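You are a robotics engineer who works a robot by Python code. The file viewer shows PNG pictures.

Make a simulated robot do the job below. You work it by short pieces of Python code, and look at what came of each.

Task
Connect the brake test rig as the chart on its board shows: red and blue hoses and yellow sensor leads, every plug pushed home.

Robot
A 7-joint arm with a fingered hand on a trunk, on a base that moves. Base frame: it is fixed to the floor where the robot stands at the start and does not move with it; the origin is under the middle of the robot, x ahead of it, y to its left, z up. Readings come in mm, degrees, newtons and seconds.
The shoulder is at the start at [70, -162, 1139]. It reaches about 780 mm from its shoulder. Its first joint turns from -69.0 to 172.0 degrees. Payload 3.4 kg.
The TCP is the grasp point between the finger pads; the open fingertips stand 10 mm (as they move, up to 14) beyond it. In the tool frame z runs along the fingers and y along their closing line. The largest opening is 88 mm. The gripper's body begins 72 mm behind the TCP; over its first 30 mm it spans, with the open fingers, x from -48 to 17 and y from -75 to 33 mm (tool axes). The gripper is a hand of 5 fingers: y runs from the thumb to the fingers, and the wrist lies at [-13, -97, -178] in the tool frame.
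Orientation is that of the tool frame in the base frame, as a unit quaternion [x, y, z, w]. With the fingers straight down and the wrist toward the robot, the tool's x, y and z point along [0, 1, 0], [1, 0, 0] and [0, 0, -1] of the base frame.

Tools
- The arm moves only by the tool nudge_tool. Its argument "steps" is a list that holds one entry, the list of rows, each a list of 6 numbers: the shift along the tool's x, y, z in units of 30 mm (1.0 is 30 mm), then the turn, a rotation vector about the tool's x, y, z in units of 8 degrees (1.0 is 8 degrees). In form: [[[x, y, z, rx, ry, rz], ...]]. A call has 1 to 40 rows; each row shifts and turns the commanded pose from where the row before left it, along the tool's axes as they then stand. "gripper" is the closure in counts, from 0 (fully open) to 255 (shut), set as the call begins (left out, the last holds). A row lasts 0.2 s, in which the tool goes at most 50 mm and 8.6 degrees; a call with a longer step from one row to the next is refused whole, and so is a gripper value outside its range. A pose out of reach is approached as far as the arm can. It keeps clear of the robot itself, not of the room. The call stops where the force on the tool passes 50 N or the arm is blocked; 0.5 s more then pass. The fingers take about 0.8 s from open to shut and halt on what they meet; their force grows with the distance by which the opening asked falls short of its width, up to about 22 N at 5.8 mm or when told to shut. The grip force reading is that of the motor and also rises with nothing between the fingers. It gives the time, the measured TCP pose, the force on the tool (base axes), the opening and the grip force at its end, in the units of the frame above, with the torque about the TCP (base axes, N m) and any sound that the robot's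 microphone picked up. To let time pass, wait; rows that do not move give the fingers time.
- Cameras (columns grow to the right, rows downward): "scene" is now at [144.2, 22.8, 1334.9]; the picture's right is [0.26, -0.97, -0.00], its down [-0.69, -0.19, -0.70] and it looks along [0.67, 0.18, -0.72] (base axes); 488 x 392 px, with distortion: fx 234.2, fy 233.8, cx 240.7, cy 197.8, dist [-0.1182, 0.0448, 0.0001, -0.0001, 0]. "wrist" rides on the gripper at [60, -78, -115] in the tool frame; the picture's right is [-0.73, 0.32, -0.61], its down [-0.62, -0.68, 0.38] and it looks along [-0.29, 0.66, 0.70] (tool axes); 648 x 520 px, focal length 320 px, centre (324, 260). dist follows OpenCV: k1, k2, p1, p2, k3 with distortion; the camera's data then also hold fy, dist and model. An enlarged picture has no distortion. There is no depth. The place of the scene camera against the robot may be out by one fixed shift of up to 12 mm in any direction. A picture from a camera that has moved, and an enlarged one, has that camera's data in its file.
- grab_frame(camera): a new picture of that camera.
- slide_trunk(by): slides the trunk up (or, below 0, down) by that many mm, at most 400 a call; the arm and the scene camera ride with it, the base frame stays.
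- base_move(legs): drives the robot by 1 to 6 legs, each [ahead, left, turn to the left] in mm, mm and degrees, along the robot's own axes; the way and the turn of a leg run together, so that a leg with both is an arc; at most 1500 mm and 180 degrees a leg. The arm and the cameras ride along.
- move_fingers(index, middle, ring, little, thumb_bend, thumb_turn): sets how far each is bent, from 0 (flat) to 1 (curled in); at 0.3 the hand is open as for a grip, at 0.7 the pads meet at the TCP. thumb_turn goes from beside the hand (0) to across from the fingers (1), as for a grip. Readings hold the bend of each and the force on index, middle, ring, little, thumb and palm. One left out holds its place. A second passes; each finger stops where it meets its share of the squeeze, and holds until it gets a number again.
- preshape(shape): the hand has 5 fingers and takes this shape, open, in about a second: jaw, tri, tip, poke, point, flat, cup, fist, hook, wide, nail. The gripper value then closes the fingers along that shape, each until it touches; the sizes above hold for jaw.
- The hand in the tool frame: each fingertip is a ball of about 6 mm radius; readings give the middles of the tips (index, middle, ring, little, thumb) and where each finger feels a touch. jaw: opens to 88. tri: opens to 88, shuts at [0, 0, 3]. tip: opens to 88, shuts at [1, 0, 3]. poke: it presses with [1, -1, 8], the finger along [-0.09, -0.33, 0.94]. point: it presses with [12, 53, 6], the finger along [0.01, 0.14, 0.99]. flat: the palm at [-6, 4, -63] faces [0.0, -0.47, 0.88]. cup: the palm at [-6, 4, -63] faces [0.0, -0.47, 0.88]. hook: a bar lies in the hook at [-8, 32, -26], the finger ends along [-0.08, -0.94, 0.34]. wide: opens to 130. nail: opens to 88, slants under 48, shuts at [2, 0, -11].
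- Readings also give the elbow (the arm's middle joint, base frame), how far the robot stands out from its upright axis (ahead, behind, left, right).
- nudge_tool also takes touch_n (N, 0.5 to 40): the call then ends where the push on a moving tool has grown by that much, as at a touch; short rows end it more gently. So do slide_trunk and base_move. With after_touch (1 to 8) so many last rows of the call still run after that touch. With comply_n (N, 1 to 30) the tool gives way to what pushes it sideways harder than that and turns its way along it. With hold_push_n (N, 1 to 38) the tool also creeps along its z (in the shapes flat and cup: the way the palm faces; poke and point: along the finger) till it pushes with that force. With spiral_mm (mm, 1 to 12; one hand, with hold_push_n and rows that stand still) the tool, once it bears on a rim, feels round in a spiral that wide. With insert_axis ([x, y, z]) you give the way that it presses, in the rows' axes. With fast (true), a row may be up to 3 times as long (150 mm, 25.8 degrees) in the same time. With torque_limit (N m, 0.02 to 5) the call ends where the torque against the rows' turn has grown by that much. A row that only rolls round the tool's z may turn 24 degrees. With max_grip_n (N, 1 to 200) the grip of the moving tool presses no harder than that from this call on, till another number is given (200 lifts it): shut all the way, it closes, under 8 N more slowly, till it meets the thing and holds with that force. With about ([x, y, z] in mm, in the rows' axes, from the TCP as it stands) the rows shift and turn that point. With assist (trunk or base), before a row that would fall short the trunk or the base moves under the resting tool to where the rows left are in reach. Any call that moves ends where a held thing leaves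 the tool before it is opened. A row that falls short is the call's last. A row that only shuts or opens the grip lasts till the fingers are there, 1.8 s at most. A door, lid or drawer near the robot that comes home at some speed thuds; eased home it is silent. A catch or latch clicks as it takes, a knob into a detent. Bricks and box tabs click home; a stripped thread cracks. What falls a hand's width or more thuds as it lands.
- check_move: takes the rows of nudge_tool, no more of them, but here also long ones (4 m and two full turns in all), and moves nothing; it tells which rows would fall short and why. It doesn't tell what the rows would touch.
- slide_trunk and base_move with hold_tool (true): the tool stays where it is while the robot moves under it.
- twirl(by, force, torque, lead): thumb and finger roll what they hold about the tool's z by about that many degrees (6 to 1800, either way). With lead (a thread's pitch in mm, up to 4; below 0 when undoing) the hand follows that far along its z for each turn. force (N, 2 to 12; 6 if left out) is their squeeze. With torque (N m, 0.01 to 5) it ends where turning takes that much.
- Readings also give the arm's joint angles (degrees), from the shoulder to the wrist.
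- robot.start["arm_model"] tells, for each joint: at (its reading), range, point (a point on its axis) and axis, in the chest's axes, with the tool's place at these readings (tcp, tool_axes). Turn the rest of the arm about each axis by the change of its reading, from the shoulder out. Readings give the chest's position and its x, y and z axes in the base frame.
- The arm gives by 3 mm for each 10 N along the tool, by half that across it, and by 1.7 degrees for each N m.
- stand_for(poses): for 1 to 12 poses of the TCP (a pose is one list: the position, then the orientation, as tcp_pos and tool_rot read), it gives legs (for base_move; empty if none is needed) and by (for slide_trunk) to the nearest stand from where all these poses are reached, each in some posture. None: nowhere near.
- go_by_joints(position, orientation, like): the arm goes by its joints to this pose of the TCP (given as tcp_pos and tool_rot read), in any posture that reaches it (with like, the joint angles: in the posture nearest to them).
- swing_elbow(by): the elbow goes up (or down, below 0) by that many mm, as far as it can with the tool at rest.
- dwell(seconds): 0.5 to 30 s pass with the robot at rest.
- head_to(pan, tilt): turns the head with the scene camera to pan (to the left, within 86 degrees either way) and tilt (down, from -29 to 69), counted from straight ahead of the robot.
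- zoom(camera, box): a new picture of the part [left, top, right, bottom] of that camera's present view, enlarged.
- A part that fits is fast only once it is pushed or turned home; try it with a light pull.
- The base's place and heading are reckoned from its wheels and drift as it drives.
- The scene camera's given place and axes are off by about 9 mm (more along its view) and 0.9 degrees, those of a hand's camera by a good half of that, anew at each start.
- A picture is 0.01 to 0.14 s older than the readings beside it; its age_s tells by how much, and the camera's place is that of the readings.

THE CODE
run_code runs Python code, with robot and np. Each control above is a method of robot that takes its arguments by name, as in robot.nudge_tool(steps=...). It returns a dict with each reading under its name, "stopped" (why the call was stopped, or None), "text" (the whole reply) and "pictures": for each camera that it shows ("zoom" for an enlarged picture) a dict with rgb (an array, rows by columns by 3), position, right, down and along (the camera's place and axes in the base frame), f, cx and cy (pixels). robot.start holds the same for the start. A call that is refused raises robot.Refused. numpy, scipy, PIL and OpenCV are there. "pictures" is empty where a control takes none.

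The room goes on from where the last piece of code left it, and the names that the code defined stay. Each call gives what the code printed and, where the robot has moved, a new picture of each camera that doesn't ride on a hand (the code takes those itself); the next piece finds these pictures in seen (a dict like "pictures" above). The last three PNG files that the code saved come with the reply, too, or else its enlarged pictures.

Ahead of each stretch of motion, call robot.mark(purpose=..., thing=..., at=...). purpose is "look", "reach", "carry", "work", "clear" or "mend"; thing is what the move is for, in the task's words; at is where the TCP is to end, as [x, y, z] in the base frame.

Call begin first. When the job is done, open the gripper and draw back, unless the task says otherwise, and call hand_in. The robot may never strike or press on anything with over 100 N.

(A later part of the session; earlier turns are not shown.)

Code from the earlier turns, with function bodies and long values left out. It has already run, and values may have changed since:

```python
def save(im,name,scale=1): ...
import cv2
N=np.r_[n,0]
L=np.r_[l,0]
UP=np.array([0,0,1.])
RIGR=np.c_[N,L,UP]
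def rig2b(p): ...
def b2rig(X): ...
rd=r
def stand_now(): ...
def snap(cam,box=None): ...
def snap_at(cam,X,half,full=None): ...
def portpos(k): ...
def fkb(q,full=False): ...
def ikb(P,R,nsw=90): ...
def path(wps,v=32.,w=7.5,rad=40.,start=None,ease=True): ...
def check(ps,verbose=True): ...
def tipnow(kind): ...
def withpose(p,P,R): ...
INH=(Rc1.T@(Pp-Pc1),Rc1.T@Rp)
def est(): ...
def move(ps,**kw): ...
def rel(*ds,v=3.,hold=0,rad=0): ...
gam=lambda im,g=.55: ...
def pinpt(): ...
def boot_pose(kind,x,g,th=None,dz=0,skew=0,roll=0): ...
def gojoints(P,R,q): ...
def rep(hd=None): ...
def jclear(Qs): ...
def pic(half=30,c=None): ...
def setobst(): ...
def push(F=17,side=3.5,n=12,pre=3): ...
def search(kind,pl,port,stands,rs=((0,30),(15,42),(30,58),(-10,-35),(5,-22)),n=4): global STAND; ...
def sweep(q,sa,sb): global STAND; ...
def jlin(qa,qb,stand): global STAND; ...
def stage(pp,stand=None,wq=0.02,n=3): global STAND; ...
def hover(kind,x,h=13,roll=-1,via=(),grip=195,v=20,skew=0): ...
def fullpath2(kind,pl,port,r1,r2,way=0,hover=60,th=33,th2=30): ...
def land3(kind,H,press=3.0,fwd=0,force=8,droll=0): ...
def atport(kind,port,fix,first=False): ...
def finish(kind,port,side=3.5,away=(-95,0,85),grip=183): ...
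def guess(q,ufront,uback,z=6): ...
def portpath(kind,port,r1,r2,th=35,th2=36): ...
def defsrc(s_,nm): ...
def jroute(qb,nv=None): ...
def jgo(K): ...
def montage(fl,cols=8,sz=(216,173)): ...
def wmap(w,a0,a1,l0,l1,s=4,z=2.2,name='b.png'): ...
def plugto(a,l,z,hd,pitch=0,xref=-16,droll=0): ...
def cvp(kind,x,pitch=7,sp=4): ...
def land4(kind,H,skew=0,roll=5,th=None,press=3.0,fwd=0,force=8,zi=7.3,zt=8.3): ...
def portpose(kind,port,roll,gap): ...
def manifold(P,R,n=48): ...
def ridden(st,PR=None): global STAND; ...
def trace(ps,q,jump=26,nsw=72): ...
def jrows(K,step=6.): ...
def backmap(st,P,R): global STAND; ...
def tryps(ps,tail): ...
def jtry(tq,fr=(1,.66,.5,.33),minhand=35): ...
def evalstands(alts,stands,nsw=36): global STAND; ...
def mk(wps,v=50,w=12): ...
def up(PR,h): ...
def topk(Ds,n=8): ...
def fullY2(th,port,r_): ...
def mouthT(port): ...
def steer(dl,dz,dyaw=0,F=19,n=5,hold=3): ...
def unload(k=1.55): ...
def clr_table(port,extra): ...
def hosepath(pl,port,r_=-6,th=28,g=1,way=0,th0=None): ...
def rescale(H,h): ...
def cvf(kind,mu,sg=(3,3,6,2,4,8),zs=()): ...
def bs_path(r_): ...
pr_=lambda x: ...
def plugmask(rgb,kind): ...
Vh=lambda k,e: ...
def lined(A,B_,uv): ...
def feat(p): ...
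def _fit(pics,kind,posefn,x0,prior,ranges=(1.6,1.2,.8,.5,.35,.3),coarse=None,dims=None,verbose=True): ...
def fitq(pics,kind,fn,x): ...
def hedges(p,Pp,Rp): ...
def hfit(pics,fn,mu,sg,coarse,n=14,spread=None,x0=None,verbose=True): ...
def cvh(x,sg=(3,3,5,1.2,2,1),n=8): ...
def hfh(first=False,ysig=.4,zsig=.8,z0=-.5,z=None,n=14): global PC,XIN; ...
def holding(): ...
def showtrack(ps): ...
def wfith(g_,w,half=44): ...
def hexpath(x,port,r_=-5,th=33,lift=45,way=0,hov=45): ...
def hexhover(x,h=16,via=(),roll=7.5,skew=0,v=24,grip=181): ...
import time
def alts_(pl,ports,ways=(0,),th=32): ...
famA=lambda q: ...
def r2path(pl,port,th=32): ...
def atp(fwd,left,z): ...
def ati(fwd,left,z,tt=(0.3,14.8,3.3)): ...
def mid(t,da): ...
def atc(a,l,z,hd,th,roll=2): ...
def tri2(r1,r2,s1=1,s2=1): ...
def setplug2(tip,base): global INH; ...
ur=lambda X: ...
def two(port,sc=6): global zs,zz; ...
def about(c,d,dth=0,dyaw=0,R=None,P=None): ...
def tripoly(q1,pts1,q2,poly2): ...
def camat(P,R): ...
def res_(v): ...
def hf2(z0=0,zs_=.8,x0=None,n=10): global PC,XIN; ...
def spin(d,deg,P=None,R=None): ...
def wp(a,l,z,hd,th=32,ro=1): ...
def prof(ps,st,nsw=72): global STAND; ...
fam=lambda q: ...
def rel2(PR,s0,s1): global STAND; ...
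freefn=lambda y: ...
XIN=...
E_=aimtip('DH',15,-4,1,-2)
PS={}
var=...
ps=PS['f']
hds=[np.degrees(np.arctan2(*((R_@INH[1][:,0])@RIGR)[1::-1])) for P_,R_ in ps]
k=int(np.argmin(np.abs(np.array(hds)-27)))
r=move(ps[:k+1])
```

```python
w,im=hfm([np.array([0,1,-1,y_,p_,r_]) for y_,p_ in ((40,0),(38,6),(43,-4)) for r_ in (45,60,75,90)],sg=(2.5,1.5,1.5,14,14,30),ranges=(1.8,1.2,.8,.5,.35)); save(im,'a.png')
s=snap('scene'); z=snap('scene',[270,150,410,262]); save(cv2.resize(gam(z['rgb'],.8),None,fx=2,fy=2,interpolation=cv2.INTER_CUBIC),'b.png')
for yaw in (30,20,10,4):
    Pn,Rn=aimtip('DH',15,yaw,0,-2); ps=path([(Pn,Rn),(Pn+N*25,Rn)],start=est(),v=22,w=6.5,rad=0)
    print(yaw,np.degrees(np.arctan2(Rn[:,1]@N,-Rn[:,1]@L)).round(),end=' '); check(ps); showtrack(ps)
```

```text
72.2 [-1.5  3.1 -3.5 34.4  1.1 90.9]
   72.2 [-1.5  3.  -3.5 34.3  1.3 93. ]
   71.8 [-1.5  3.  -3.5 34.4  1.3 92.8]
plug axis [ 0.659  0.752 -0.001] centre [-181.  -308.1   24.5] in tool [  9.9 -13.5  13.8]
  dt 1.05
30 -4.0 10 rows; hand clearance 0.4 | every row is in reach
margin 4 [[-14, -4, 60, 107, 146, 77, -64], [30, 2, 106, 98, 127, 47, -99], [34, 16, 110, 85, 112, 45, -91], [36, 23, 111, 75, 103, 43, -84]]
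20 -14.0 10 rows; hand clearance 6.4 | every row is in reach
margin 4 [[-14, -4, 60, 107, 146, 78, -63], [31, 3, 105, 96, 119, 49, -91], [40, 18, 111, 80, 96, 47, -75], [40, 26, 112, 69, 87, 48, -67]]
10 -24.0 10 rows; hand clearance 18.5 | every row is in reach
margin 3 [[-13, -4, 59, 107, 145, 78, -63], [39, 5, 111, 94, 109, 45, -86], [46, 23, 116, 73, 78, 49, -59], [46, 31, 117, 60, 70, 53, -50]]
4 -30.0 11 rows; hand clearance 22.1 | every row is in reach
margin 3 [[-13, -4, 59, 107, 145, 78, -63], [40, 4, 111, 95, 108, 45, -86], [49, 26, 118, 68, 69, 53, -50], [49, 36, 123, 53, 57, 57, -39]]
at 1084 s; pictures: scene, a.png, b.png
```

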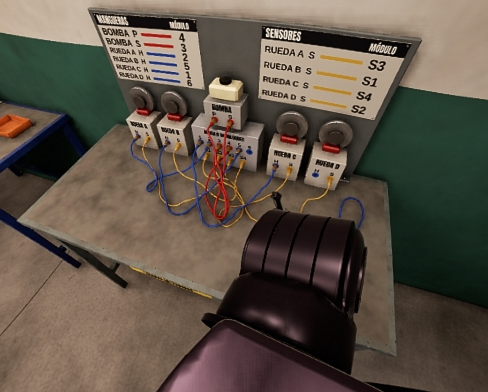

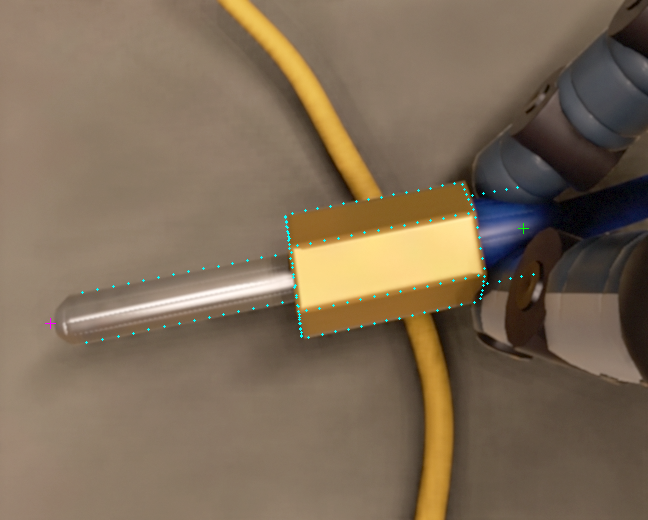

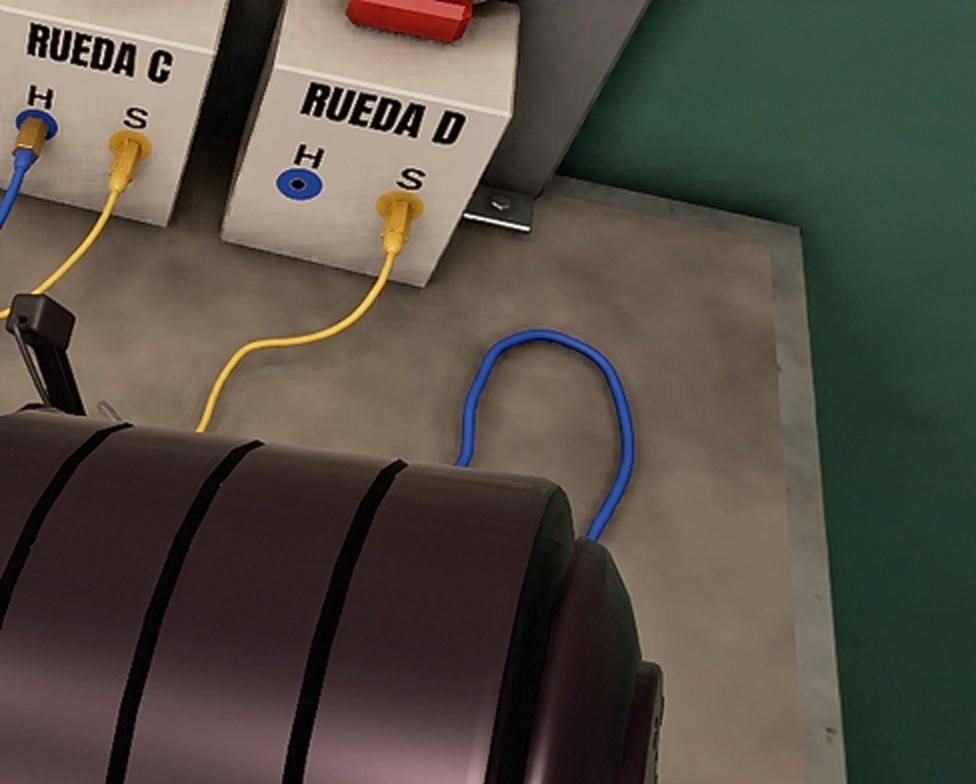

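```python
E_=aimtip('DH',18,3,0,-2)
ps=path([plugto(-150,-330,44,36,0),plugto(-108,-348,57,16,0),E_],start=est(),v=16,w=5,rad=25)
showtrack(ps)
if check(ps+[(E_[0]+N*28,E_[1])]):
    r=move(ps); rep()
    if not r.get('stopped'):
        w,im=hfm([XIN+np.array([0,0,0,y_,p_,r_]) for y_,p_ in ((0,0),(-10,0),(8,0),(0,-8),(-8,-8)) for r_ in (0,15)],sg=(3,3,3,20,14,40),ranges=(2.5,1.8,1.2,.8,.5,.35),fix=['DH']); save(np.hstack([gam(w['rgb'],.8),im]),'a.png'); print((tipnow('h')-b2rig(portpos('DH'))).round(1))
    else: save(gam(snap('wrist')['rgb'],.8),'a.png')
```

```text
margin 3 [[-13, -4, 59, 107, 146, 78, -63], [37, 4, 107, 96, 112, 50, -88], [48, 21, 116, 77, 80, 50, -61], [50, 29, 120, 63, 63, 55, -43]]
13 rows; hand clearance 20.6 | every row is in reach
meas-plan [-0.5 -2.6  1.4] 0.33 t 1087.6 tcp(rig) [ -80.9 -360.2   66.5] F(rig) [ 0.6 -0.5 -0.4] w 0.0 gf 7.1 ff [9.9, 0.1, 0.1, 0.0, 10.5, 0.0] q [29, 23, 92, 65, 100, 79, -48]
   > touch: [[-0.5, 2.1, 3.7], -, -, -, [-4.0, -7.3, 2.4]]
  tip 0 [1.4 4.4 4.8] z 63.19 touch(along,left,up) [-0.7  3.1 -0.2] f 9.9
  tip 4 [-7.1 -9.5  3.3] z 59.16 touch(along,left,up) [ 0.6 -2.9  2.6] f 10.5
   78.9 [-2.1  1.8 -1.6 35.2  1.1 90.2]
   78.8 [-2.   1.7 -1.7 35.3  1.1 90.2]
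   78.8 [-2.1  1.7 -1.7 35.2  1.1 90.2]
  hole DH off(l,z) [-2.22 -0.81] r 3.72 33
  fix [ 0.52  1.45 -0.55]
plug axis [0.998 0.064 0.003] centre [ -60.6 -356.2   60.7] in tool [ 10.3 -12.4  11.8]
  dt 2.02
[-19.2  -1.    2.8]
at 1088 s; pictures: scene, a.png
```

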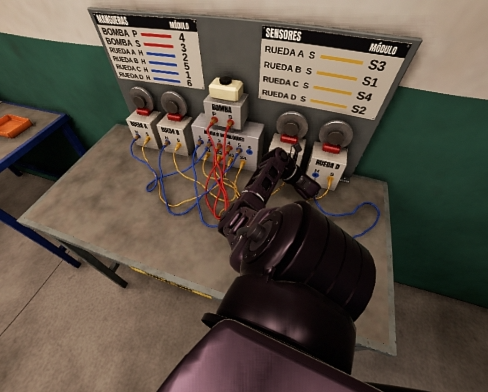

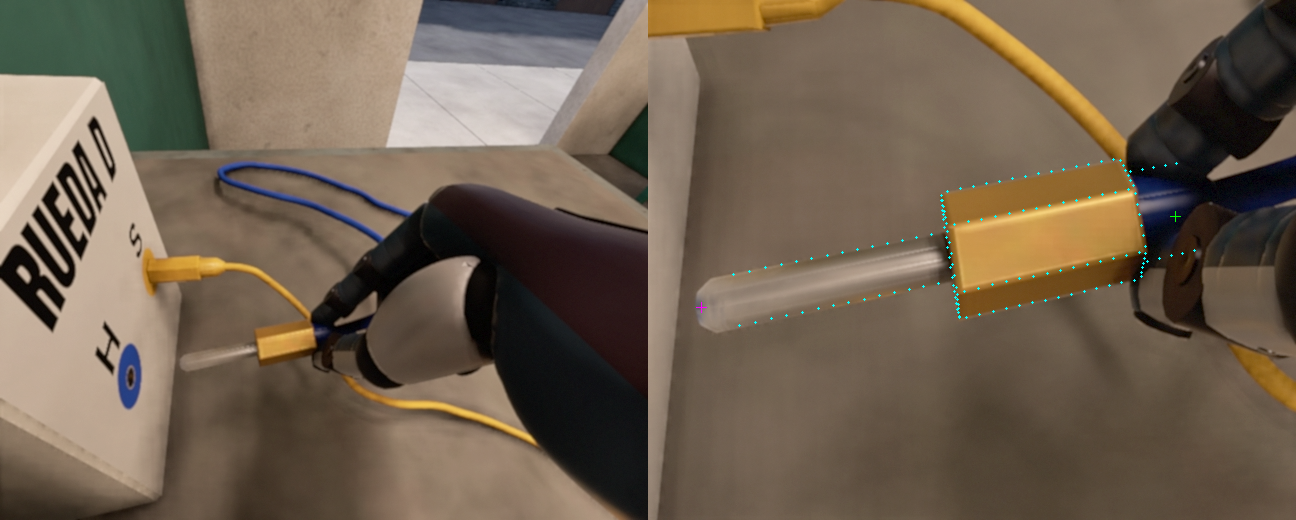

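```python
e=b2rig(portpos('DH'))-tipnow('h')
ps=rel((e[0]-4.5,e[1],e[2]),v=6)
if check(ps+[(ps[-1][0]+N*16,ps[-1][1])]):
    move(ps); rep()
    w,im=hfm([XIN,XIN+np.array([0,0,0,2,-4,0]),XIN+np.array([0,0,0,-2,4,0])],sg=(3,3,3,20,14,40),ranges=(1.2,.8,.5,.35),fix=['DH']); two('DH'); save(im,'b.png')
```

```text
4 rows; hand clearance 18.1 | every row is in reach
meas-plan [-2.5 -1.1  0.8] 0.05 t 1088.6 tcp(rig) [ -67.6 -359.    63. ] F(rig) [-0.8  0.3  0. ] w 0.0 gf 6.5 ff [9.8, 0.0, 0.1, 0.1, 10.5, 0.0] q [32, 26, 96, 59, 95, 75, -45]
   > touch: [[0.3, 2.4, 3.5], -, -, -, [-4.0, -6.6, 2.6]]
  tip 0 [1.4 4.4 4.8] z 60.129999999999995 touch(along,left,up) [-0.3  2.6  0.4] f 9.8
  tip 4 [-7.1 -9.5  3.3] z 56.11 touch(along,left,up) [ 0.3 -3.5  2.4] f 10.5
   81.0 [-2.1  1.8 -1.4 35.1  1.4 90.7]
   81.0 [-2.1  1.8 -1.4 35.1  1.4 90.6]
   80.9 [-2.1  1.8 -1.4 35.1  1.4 90.6]
  hole DH off(l,z) [-0.53  2.22] r 3.57 23
  fix [-0.4   1.25 -0.8 ]
plug axis [ 0.998  0.062 -0.002] centre [ -47.1 -354.2   57.5] in tool [ 10.4 -12.5  11.7]
  dt 0.75
tip-port [-5.7  0.8 -0.6]
at 1089 s; pictures: scene, a.png, b.png
```

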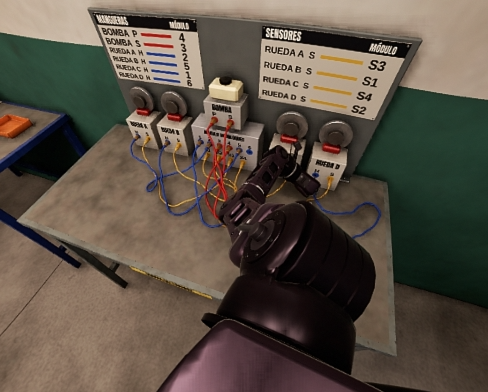

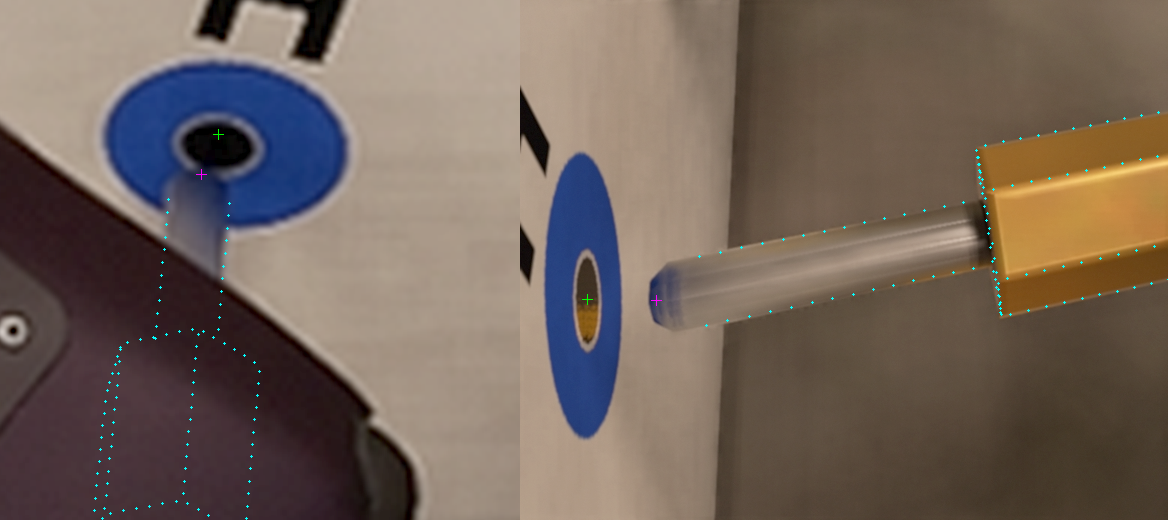

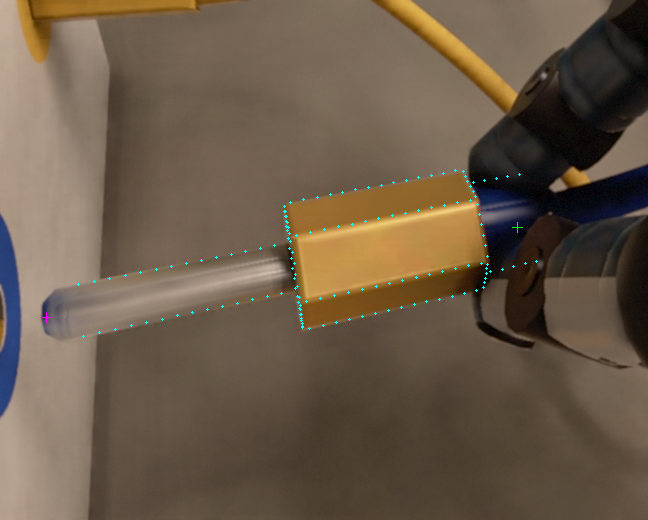

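```python
robot.mark(purpose='work',thing='blue hose plug into RUEDA D H',at=(est()[0]+N*17).tolist())
ps=rel((3,-1.1,.4),(8.5,-1.1,.4),(12.5,.8,.4),(16.5,2.6,.4),v=1.7); r=move(ps,touch_n=3); rep()
xs=np.array([9.8,1,0,28,0,0.]); w=withpose(snap('wrist'),*est()); xs,im=sockfit('DH',xs,n=10,sg=(6,3,3,30,.5,.5)); save(np.hstack([gam(w['rgb'],.8),im]),'a.png'); onaxis('DH',0);
```

```text
meas-plan [-0.5 -1.8  1.7] 0.07 t 1091.4 tcp(rig) [ -50.3 -356.    63.6] F(rig) [-1.4  0.5 -0.4] w 0.0 gf 9.5 ff [9.8, 0.0, 0.0, 0.1, 10.4, 0.0] q [38, 32, 105, 51, 82, 70, -42]
   > touch: [[0.0, 3.1, 4.5], -, -, -, [-4.5, -6.2, 3.5]]
  tip 0 [1.  5.3 3.6] z 61.48 touch(along,left,up) [ 0.9  2.  -1.4] f 9.8
  tip 4 [-7.1 -9.5  3.3] z 56.669999999999995 touch(along,left,up) [ 0.2 -4.   1.4] f 10.4
   80.7 [10.3  2.  -0.3 29.3 -0.2  0.5]
   80.5 [10.3  2.  -0.2 28.8 -0.2  0.6]
   80.5 [10.3  2.  -0.3 28.8 -0.2  0.6]
boot [ -49.2 -354.5   58.3] boot-pinch [ 0.6 -1.3  0. ]
pinch [ -50.1 -353.7   58.3] off axis [-1.2  0.3] theta 29.9 yaw -31.6
at 1091 s; pictures: scene, a.png
```

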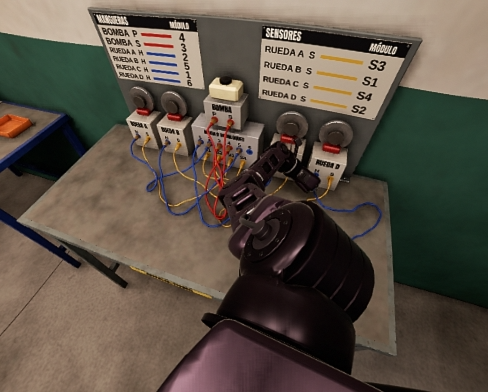

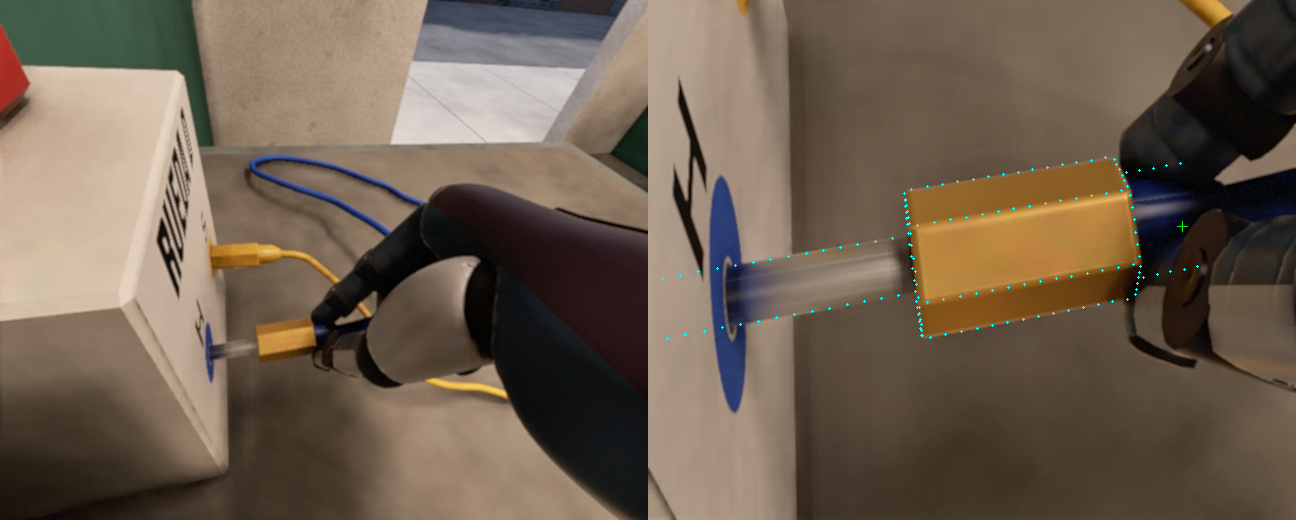

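```python
c=pinpt()
ps=path([about(c,(0.5,1.6,-.2),0,3),about(c,(7.5,2.,-.3),0,9)],start=est(),v=1.8,w=2,rad=0,ease=False)
if check(ps): r=move(ps,touch_n=6.5); rep()
xs[0]=16; xs[1]=.5; w=withpose(snap('wrist'),*est()); xs,im=sockfit('DH',xs,n=10,sg=(6,3,3,30,.7,.7)); save(np.hstack([gam(w['rgb'],.8),im]),'a.png'); onaxis('DH',0);
```

```text
6 rows; hand clearance 19.0 | every row is in reach
meas-plan [-0.9 -2.8  0.9] 0.26 t 1092.9 tcp(rig) [ -44.  -356.7   63.1] F(rig) [-2.7 -0.9  0.2] w 0.0 gf 13.8 ff [17.8, 0.0, 0.1, 0.0, 15.8, 0.0] q [38, 28, 105, 59, 86, 62, -52]
   > touch: [[0.1, 3.0, 3.9], -, -, -, [-4.5, -5.4, 3.4]]
  tip 0 [1.  5.3 3.6] z 61.849999999999994 touch(along,left,up) [ 0.3  2.3 -0.8] f 17.8
  tip 4 [-7.4 -9.7  3.3] z 56.919999999999995 touch(along,left,up) [ 0.6 -4.9  1.7] f 15.8
   75.6 [16.6  0.7  0.3 30.3 -1.1  1.4]
   75.6 [16.6  0.7  0.3 30.2 -1.1  1.4]
   75.6 [16.6  0.7  0.3 30.2 -1.1  1.4]
boot [ -42.9 -354.1   59.7] boot-pinch [ 0.2 -0.9  1.1]
pinch [ -43.3 -353.8   58.6] off axis [-1.3  0.6] theta 32.2 yaw -22.6
at 1093 s; pictures: scene, a.png
```

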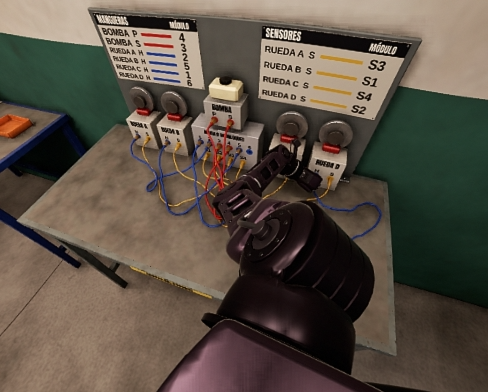

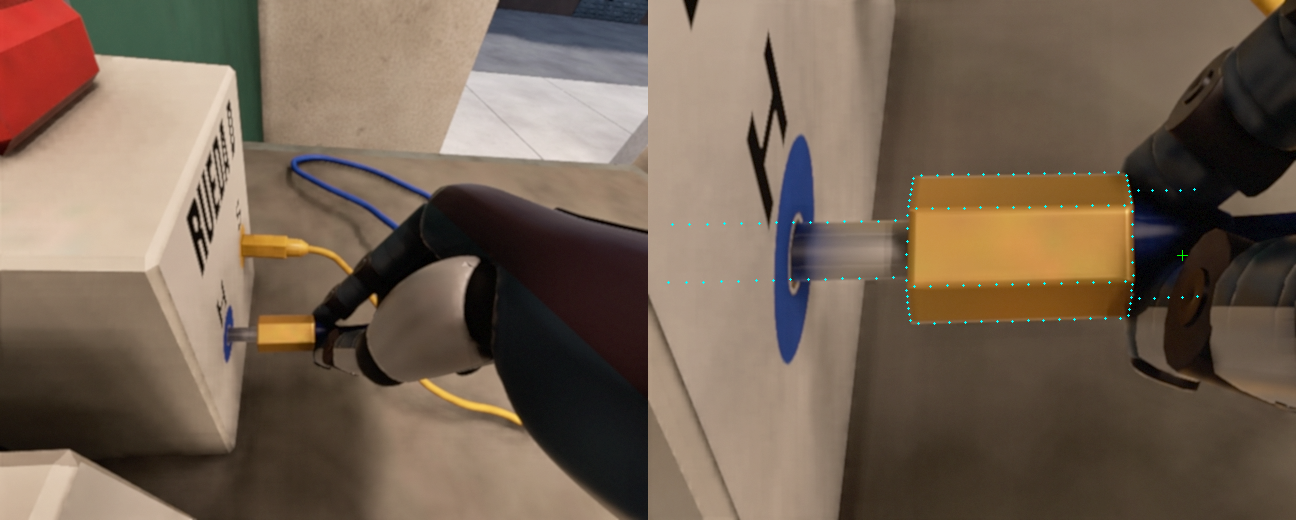

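```python
P,R=est(); check([(P,R),(P+N*9,R),(P+N*20,R)]); print(mouthT('DH'))
h=home('DH',F=16,it=3,dl0=1.0)
save(pic(30,portpos('DH')-N*15),'a.png')
```

```text
2 rows; hand clearance 7.1 | every row is in reach
(array([  3.,  26., -19.]), array([ -1.,  32., -50.]), array([-2.651, -0.907,  0.2  ]))
steer 1.2 0.3
t 1094.8 tcp(rig) [ -34.8 -355.2   63. ] F(rig) [-9.2 -1.4  0.7] w 0.0 gf 14.2 ff [20.3, 0.0, 0.0, 0.0, 15.6, 0.1] q [37, 30, 105, 54, 85, 63, -50]
   mean F(rig) [-9.7 -1.7  0.2]
   > touch: [[0.5, 3.9, 3.5], -, -, -, [-6.1, -4.9, 1.9]]
  tip 0 [1.  5.3 3.6] z 61.86 touch(along,left,up) [ 0.1  1.5 -0.2] f 20.3
  tip 4 [-7.5 -7.6  2.4] z 57.69 touch(along,left,up) [-0.2 -2.8  1.3] f 15.6
steer 0.9 0.0
t 1096.7 tcp(rig) [ -27.9 -353.8   63.7] F(rig) [-10.8  -2.3  -0.1] w 0.0 gf 14.0 ff [20.8, 0.1, 0.0, 0.1, 14.7, 0.1] q [36, 32, 104, 51, 84, 63, -48]
   mean F(rig) [-9.1 -2.6  0.3]
   > touch: [[1.2, 2.8, 3.9], -, -, -, [-7.1, -5.3, 2.2]]
   > heard: snap
  tip 0 [1.  5.3 3.6] z 62.33 touch(along,left,up) [ 1.3  2.2 -0.2] f 20.8
  tip 4 [-7.5 -7.6  2.4] z 58.18 touch(along,left,up) [-0.7 -2.2  0.4] f 14.7
True (array([-24., -33., -30.]), array([-38.,  11., -90.]), array([-9.059, -2.594,  0.31 ]))
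at 1097 s; pictures: scene, a.png
```

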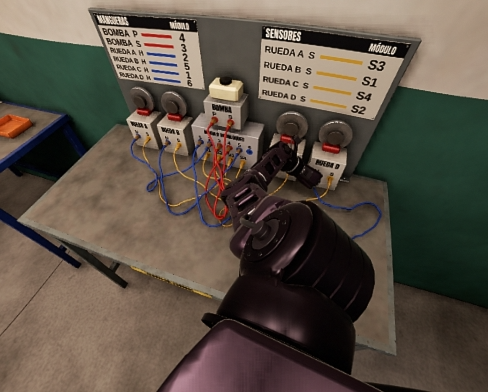

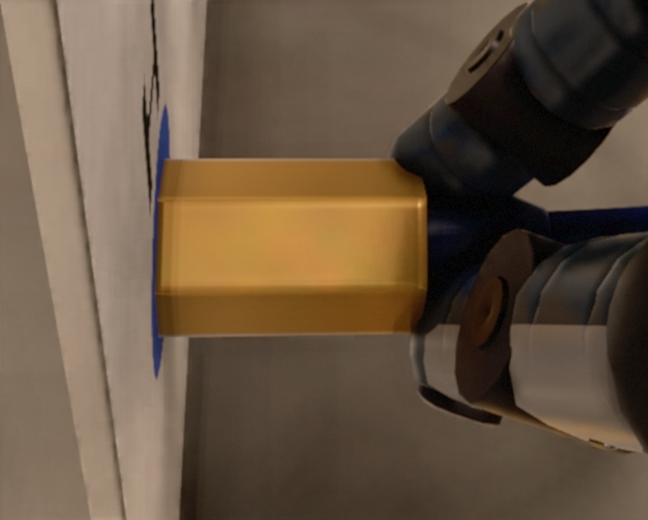

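```python
ok=finish('h','DH',side=1.0,away=(-95,-5,85),grip=186); print(ok)
if ok:
    w=withpose(snap('wrist'),*est())
    s=snap('scene'); z=snap('scene',[290,160,420,270]); save(cv2.resize(gam(z['rgb'],.8),None,fx=2,fy=2,interpolation=cv2.INTER_CUBIC),'b.png')
    wmap(w,-420,20,-660,-250,s=2,name='c.png')
```

```text
t 1097.9 tcp(rig) [ -31.2 -355.1   63. ] F(rig) [ 5.5 -0.9  0.2] w 0.0 gf 14.1 ff [18.4, 0.0, 0.0, 0.1, 17.3, 0.0] q [37, 30, 104, 55, 85, 62, -50]
   mean F(rig) [ 4.7 -0.6  0.4]
   > touch: [[0.7, 2.1, 4.9], -, -, -, [-5.0, -6.2, 2.8]]
PULL 4.7
9 rows; hand clearance 13.9 | every row is in reach
meas-plan [-1.1  0.9  0.4] 0.14 t 1100.2 tcp(rig) [-126.7 -359.1  149.2] F(rig) [ 0.8 -0.4 -0.6] w 24.4 gf 0.2 ff [0.1, 0.0, 0.0, 0.0, 0.1, 0.0] q [50, 13, 104, 100, 91, 59, -80]
True
at 1100 s; pictures: scene, a.png, b.png, c.png
```

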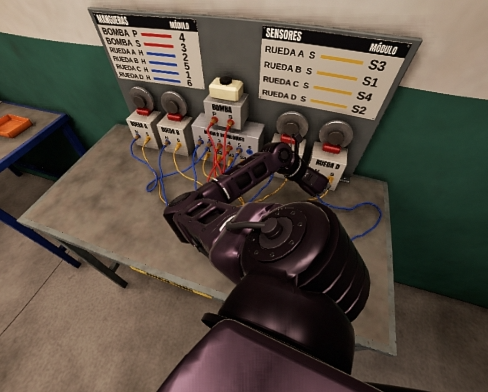

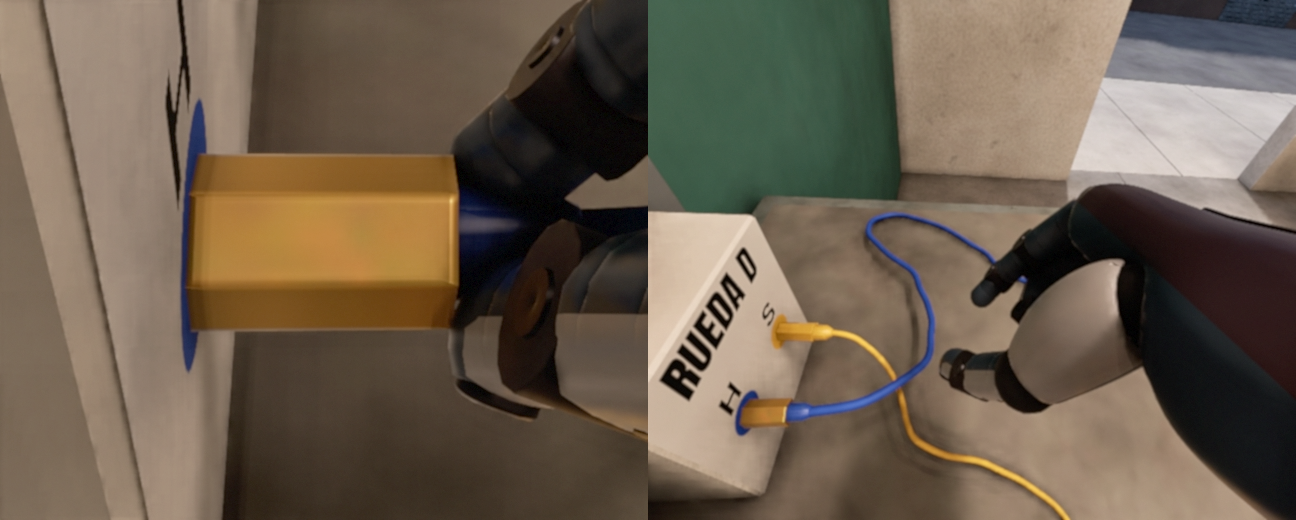

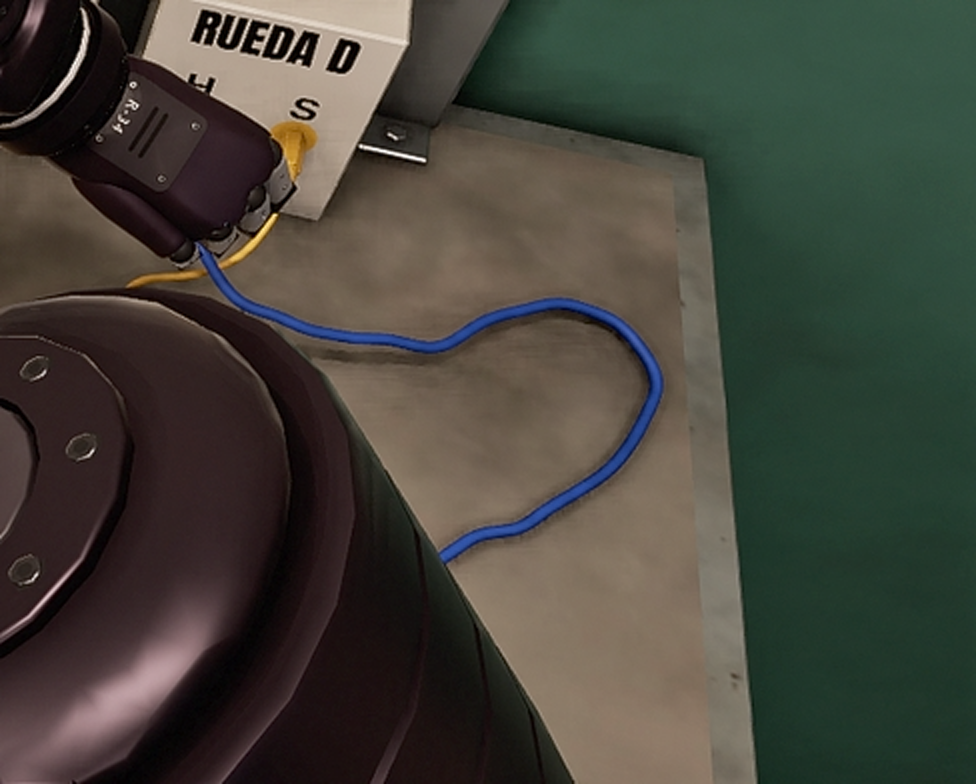

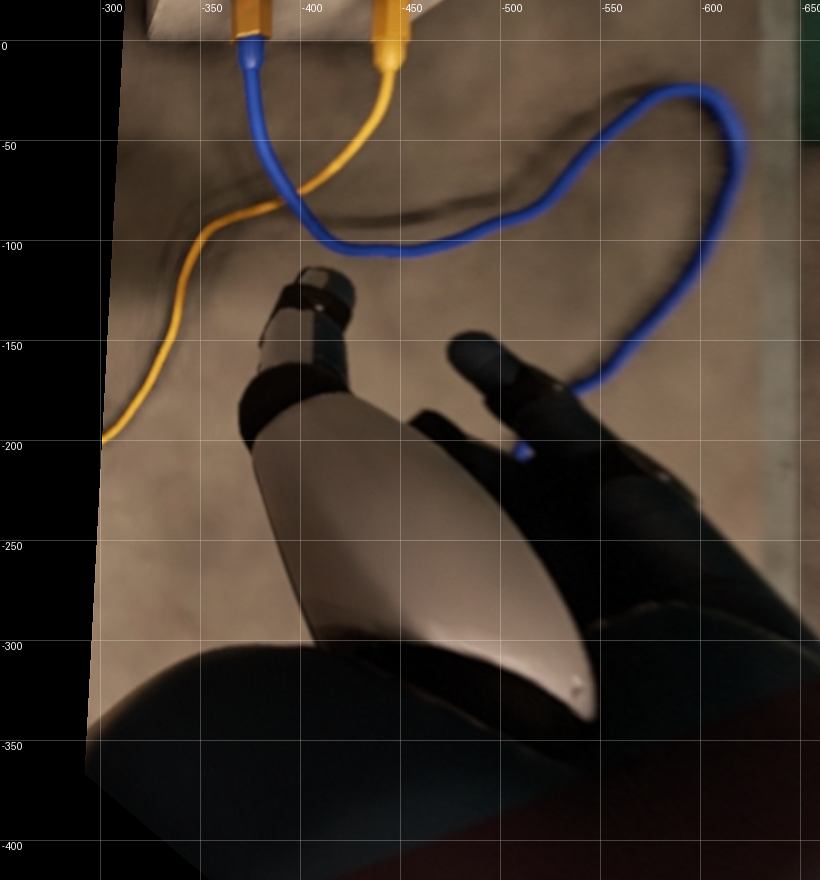

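```python
def pth(t_,b=(-280,-440),hd=137):
    return mk([wp(*b,90,hd,t_),wp(*b,7.5,hd,t_),wp(*b,25,hd,t_),wp(-235,-360,24,112,t_),wp(-190,-302,22,95,t_),wp(-190,-302,10,95,t_),wp(-190,-302,10,108),wp(-190,-302,30,108),wp(-200,-200,50,70,32,3),wp(-170,-135,95,30,31,8),wp(-120,-108,102,0,30,10),wp(-72,-100,98,-12,28,10),wp(-28,-100,98,-8,32,10)],v=30,w=8)
for t_ in (32,20):
    print('theta',t_); pp=pth(t_); c_=stage(pp,n=4)
    ps=path([wp(-200,-400,130,50,t_),pp[0]],start=est(),v=30); showtrack(ps); check(ps)
```

```text
theta 32
[-58   6  74  85 107 -74 -46] margin 7
    arm first {'hand': 25, 'elbow': 105, 'body': 76, 'dev': 95, 'len': 587, 'sink': 3} sweep (94, -713)
    base first sweep (117, -713) {'hand': 25, 'elbow': 105, 'body': 76, 'dev': 95, 'len': 587, 'sink': 3}
[-70  11  60  85 123 -61 -53] margin -4
    arm first {'hand': 20, 'elbow': 109, 'body': 97, 'dev': 100, 'len': 637, 'sink': 4} sweep (94, -713)
    base first sweep (117, -713) {'hand': 20, 'elbow': 109, 'body': 97, 'dev': 100, 'len': 637, 'sink': 4}
[-67   9  63  85 -61  64 129] margin -3
    arm first {'hand': 106, 'elbow': 108, 'body': 91, 'dev': 244, 'len': 832, 'sink': 0} sweep (94, -713)
    base first sweep (117, -713) {'hand': 106, 'elbow': 108, 'body': 91, 'dev': 244, 'len': 832, 'sink': 0}
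[-55   5  77  85 -77  77 135] margin -3
    arm first {'hand': 107, 'elbow': 105, 'body': 72, 'dev': 249, 'len': 813, 'sink': 0} sweep (94, -713)
    base first sweep (117, -713) {'hand': 107, 'elbow': 105, 'body': 72, 'dev': 249, 'len': 813, 'sink': 0}
margin -1 [[72, 21, 121, 103, 75, 29, -82], [13, -3, 113, 128, 3, -74, 29], [-28, -7, 105, 107, 68, -78, -8], [-58, 6, 74, 85, 107, -74, -47]]
24 rows; hand clearance 92.6 | would fall short: row 15, 16, 17, 18, 19, 20, 21, 22, 23 (row 15: the arm would meet the robot's body; short by 3.0 mm and 3.0 degrees; another posture of the arm reaches the last pose; with assist the robot looks for a place from which the rows are in reach)
theta 20
[-54   0  80  97  92 -72 -43] margin 6
    arm first {'hand': 48, 'elbow': 101, 'body': 45, 'dev': 106, 'len': 560, 'sink': 0} sweep (94, -713)
    base first sweep (117, -713) {'hand': 48, 'elbow': 101, 'body': 45, 'dev': 106, 'len': 560, 'sink': 0}
[-67   4  65  97 105 -56 -46] margin -1
    arm first {'hand': 45, 'elbow': 104, 'body': 68, 'dev': 115, 'len': 605, 'sink': 0} sweep (94, -713)
    base first sweep (117, -713) {'hand': 45, 'elbow': 104, 'body': 68, 'dev': 115, 'len': 605, 'sink': 0}
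[-40  -1  94  97  80 -88 -44] margin -7
    arm first {'hand': 51, 'elbow': 100, 'body': 33, 'dev': 102, 'len': 531, 'sink': 0} sweep (94, -713)
    base first sweep (117, -713) {'hand': 51, 'elbow': 100, 'body': 33, 'dev': 102, 'len': 531, 'sink': 0}
[-79  11  52  97 123 -41 -55] margin -13
    arm first {'hand': 42, 'elbow': 109, 'body': 97, 'dev': 124, 'len': 662, 'sink': 0} sweep (94, -713)
    base first sweep (117, -713) {'hand': 42, 'elbow': 109, 'body': 97, 'dev': 124, 'len': 662, 'sink': 0}
margin -1 [[69, 19, 118, 103, 78, 34, -84], [3, -3, 99, 128, -9, -82, 41], [-53, -8, 77, 115, 62, -52, 12], [-54, -1, 80, 97, 92, -72, -44]]
24 rows; hand clearance 93.4 | would fall short: row 18, 19, 20, 21, 22, 24 (row 18: joint 1, 6 at its end (1 is at the shoulder); short by 8.0 mm and 6.0 degrees; another posture of the arm reaches the last pose; with assist the robot looks for a place from which the rows are in reach)
at 1100 s; pictures: scene
```

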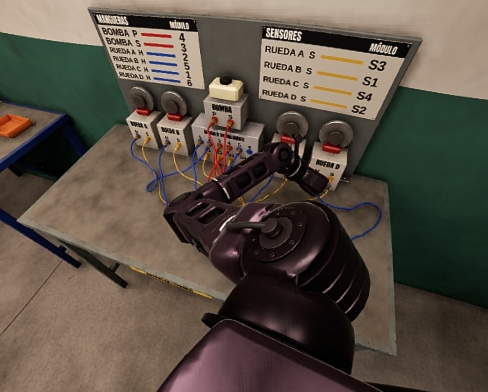

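```python
pp=pth(32); zc=stand_now()[3]
stands=[(a,l,h,z) for a in (-700,-740,-780) for l in range(-340,-59,40) for h in range(30,81,10) for z in (zc-40,zc,zc+30)]
t0=time.time(); F_=evalfam([(0,pp)],stands,fam,nsw=48); print(time.time()-t0); rk=topk([F_],8)
for st in rk[:3]:
    o,b,qs=prof(pp,st); print(np.round(st),b,min(o)); print(qs[::3].round().astype(int))
```

```text
47.18083381652832
(-740, -340, 70, np.float64(439.91722269485933)) [(7, 0)]
       [-59  20  69  91 108 -73 -38] [-59  20  69  91 108 -73 -38]
(-740, -340, 80, np.float64(479.91722269485933)) [(6, 0)]
       [-60  14  70  77 112 -73 -50] [-60  14  70  77 112 -73 -50]
(-740, -220, 50, np.float64(509.91722269485933)) [(6, 0)]
       [-58  51  32  63 139 -64 -70] [-58  51  32  63 139 -64 -70]
(-740, -260, 60, np.float64(479.91722269485933)) [(6, 0)]
       [-58  32  58  74 116 -73 -54] [-58  32  58  74 116 -73 -54]
(-700, -340, 80, np.float64(509.91722269485933)) [(6, 0)]
       [-56   7  70  80 107 -73 -53] [-56   7  70  80 107 -73 -53]
(-740, -300, 70, np.float64(479.91722269485933)) [(6, 0)]
       [-57  22  66  76 110 -75 -51] [-57  22  66  76 110 -75 -51]
(-740, -300, 80, np.float64(509.91722269485933)) [(5, 0)]
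       [-61  19  63  61 121 -74 -64] [-61  19  63  61 121 -74 -64]
(-700, -300, 80, np.float64(509.91722269485933)) [(5, 0)]
       [-60  10  68  70 114 -75 -61] [-60  10  68  70 114 -75 -61]
[-740. -340.   70.  440.] 6 9
[[ -57   20   70   91  106  -75  -37]
 [ -54   23   58   77  110  -67  -51]
 [ -43   14   64   93   86  -59  -19]
 [ -31   13   59  101   54  -51   17]
 [ -36   21   55   96   69  -50    7]
 [ -27   14   47  113   25  -55   53]
 [  -3   -1   48  117   -8  -72   64]
 [  29  -14   63  111  -43  -69   64]
 [  45  -11   68   93  -70  -69   92]
 [  71    4   97   57 -115  -63  130]]
[-740. -340.   80.  480.] 7 7
[[ -58   14   71   77  110  -74  -49]
 [ -53   20   60   59  116  -69  -64]
 [ -44   10   70   79   93  -58  -32]
 [ -30    7   71   89   61  -48    2]
 [ -36   14   66   84   75  -49   -8]
 [ -30    7   58  104   31  -46   44]
 [ -14    2   54  111   -4  -63   74]
 [  26   -9   77  108  -37  -63   64]
 [  46   -4   83   92  -68  -60   90]
 [  70   17  112   56 -123  -54  133]]
[-740. -220.   50.  510.] 3 9
[[-47  85 -47  63  44  65  66]
 [-30  60 -25  35  -2  67  86]
 [-28  76 -50  65  51  44  69]
 [-13  77 -58  79  95  28  42]
 [-18  76 -48  73  62  25  65]
 [-29  28  25  96  36 -34  48]
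 [-14   8  28 106  -1 -55  71]
 [  1  -1  28 105 -25 -71  88]
 [ 25 -14  44  91 -54 -71  98]
 [ 53  -8  70  56 -89 -66 126]]
at 1100 s; pictures: none, as the robot has not moved
```

```python
Ht=wp(-272,-440,105,132,20); Q,m=ikb(*Ht); ok=np.array([fam(q) for q in Q]); qb=Q[ok][m[ok].argmax()]; print(qb.round(),m[ok].max())
qn=np.array(rd['joint angles']); print(jlin(qn,qb,None))
qs=qn+(qb-qn)*np.linspace(0,1,11)[:,None]; hh,ee,bb,_=jclear(qs)
for q_,h_ in zip(qs,hh): Pq,Rq=fkb(q_); print(b2rig(Pq).round(),(Rq[:,2]@RIGR).round(2),round(h_))
```

```text
[-57.  -1.  80. 100.  93. -68. -37.] 9.446137238249527
{'hand': 52, 'elbow': 101, 'body': 44, 'dev': 121, 'len': 546, 'sink': 0}
[-129. -358.  149.] [ 0.52 -0.24 -0.82] 115
[ -91. -398.  186.] [ 0.7  -0.34 -0.63] 103
[ -60. -411.  224.] [ 0.85 -0.31 -0.44] 86
[ -37. -401.  254.] [ 0.94 -0.17 -0.29] 62
[ -27. -378.  265.] [ 0.97  0.03 -0.24] 54
[ -32. -350.  257.] [ 0.92  0.25 -0.29] 53
[ -52. -330.  229.] [ 0.8   0.43 -0.42] 69
[ -89. -327.  190.] [ 0.6   0.52 -0.61] 98
[-139. -345.  150.] [ 0.35  0.51 -0.79] 120
[-201. -384.  119.] [ 0.06  0.41 -0.91] 120
[-270. -440.  108.] [-0.24  0.24 -0.94] 109
at 1100 s; pictures: none, as the robot has not moved
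```

```python
robot.mark(purpose='reach',thing='free plug of the blue hose from D H',at=Ht[0].tolist())
gojoints(*Ht,qb); w=withpose(snap('wrist'),*est()); save(gam(w['rgb'],.75),'a.png')
```

```text
meas-plan [-0.3 -0.2 -0.1] t 1104.5 tcp(rig) [-270.4 -441.2  106.8] F(rig) [ 0.7 -0.3 -0.8] w 24.4 gf 0.0 ff [0.1, 0.0, 0.1, 0.1, 0.0, 0.0] q [-57, -1, 79, 100, 93, -68, -37]
at 1104 s; pictures: scene, a.png
```

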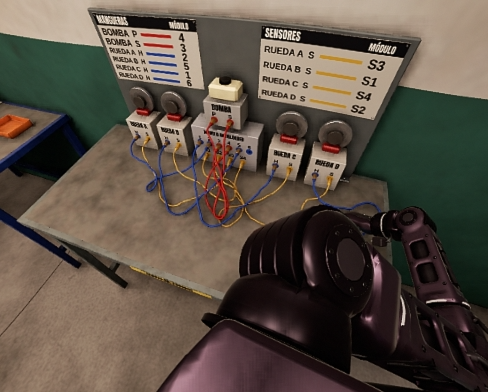

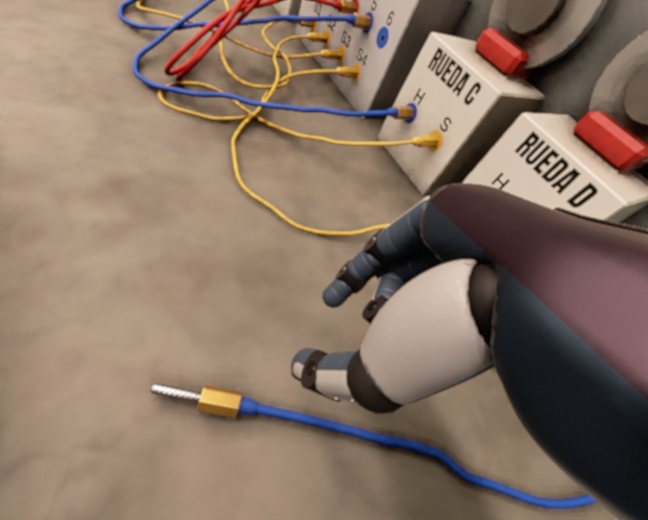

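```python
gb=pinguess(w,(152,388),(199,398)); xb,ib=wfith(gb,w); save(ib,'a.png')
wmap(w,-360,0,-560,-20,s=2,name='b.png')
s=snap('scene'); z=snap_at('scene',rig2b([-150,-130,40]),170,s); zw=withpose(snap('wrist',[110,0,430,256]),*est())
save(np.hstack([cv2.resize(gam(z['rgb'],.8),(647,520),interpolation=cv2.INTER_CUBIC),gam(zw['rgb'],.8)]),'c.png')
```

```text
83.8 [-309.2 -434.5  146.4   -0.1    0.3    0.2]
at 1104 s; pictures: a.png, b.png, c.png
```

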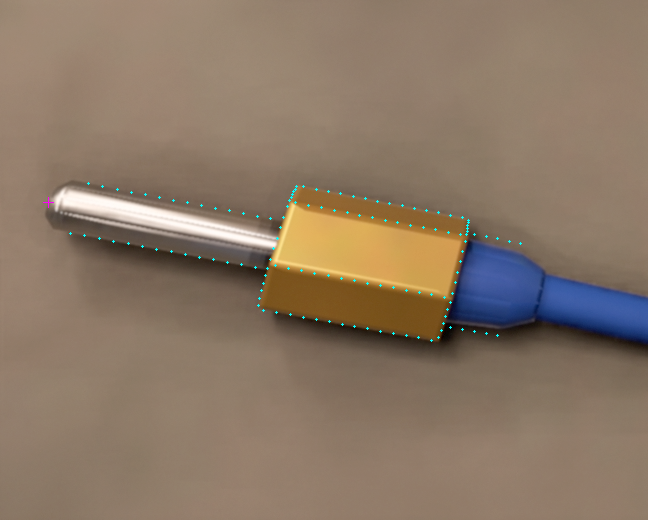

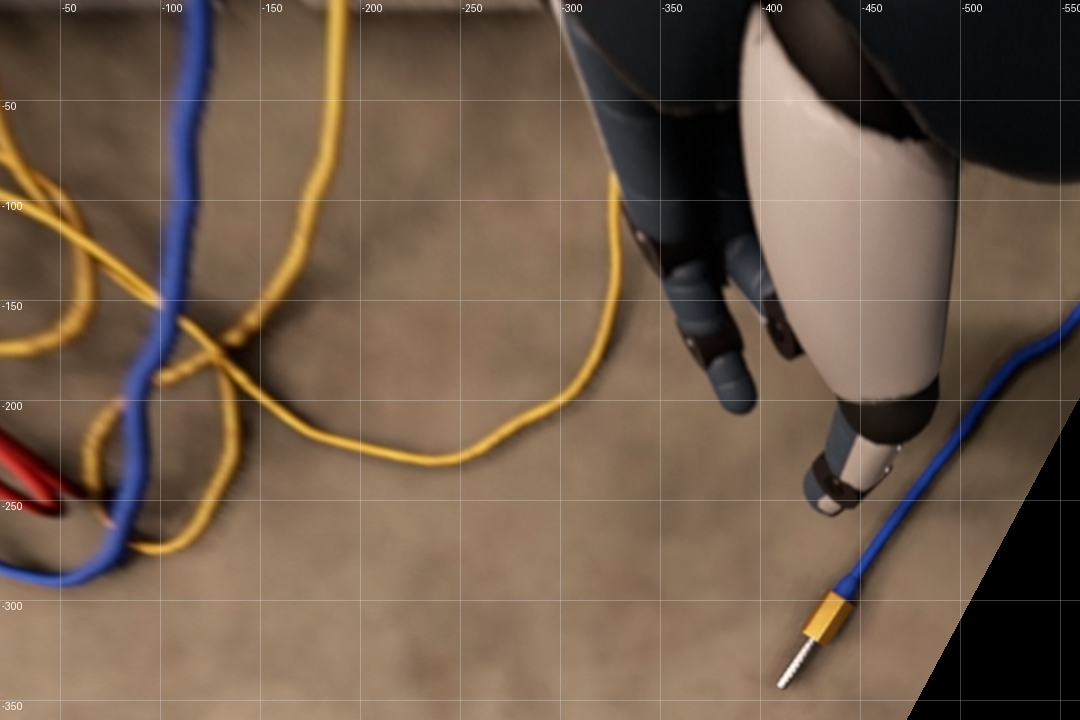

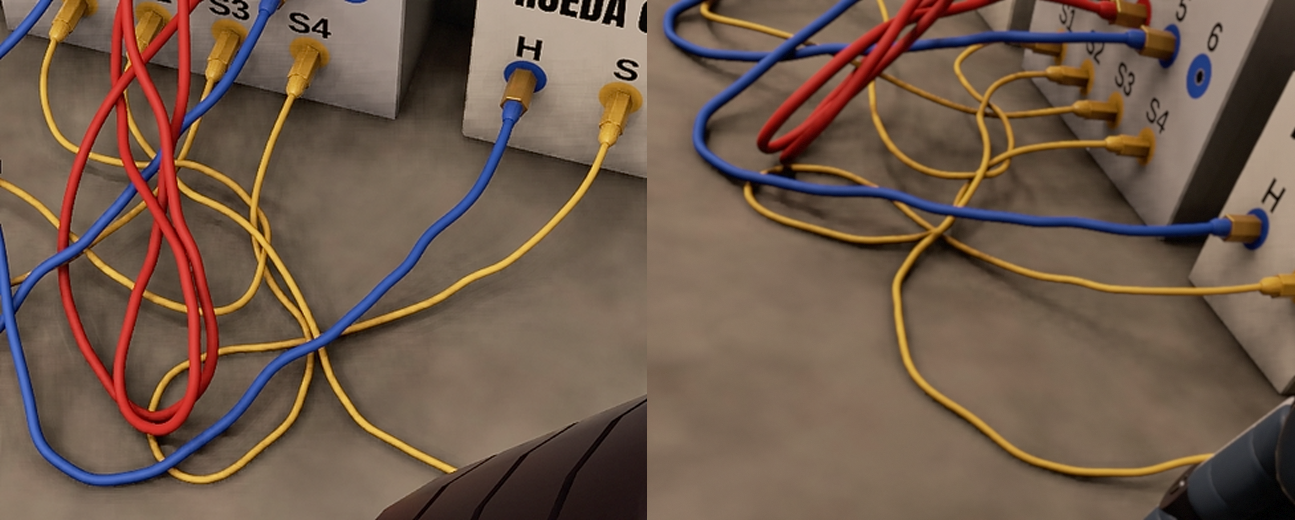

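```python
BACK=18.5; xb[3]=-.4
for t_ in (32,26,20):
    TH=t_; Pn,Rn=boot_pose('h',xb,1,dz=14,roll=1.5)
    ps=path([(Pn+UP*25,Rn),(Pn,Rn)],start=est(),v=22,rad=20)
    rest=path([(Pn+UP*8,Rn),wp(-245,-375,24,118,t_),wp(-186,-308,20,95,t_),wp(-186,-308,9,95,t_)],start=(Pn-UP*16,Rn),v=24,w=6.5,rad=25)
    print(t_,end=' '); check(ps+rest); showtrack(ps+rest)
```

```text
32 18 rows; hand clearance 7.8 | every row is in reach
margin 7 [[-54, 0, 80, 96, 93, -72, -41], [-55, 14, 59, 64, 114, -71, -68], [-43, 3, 72, 87, 88, -57, -28], [-35, 4, 66, 91, 61, -40, 8]]
26 18 rows; hand clearance 8.3 | every row is in reach
margin 9 [[-54, 0, 80, 97, 92, -71, -41], [-53, 9, 64, 72, 105, -69, -66], [-45, 2, 70, 92, 82, -53, -24], [-36, 5, 63, 95, 49, -40, 18]]
20 18 rows; hand clearance 8.6 | every row is in reach
margin 10 [[-54, -1, 80, 98, 92, -71, -41], [-51, 5, 68, 79, 96, -68, -64], [-47, 1, 66, 97, 74, -48, -18], [-35, 4, 63, 98, 39, -45, 22]]
at 1104 s; pictures: scene
```

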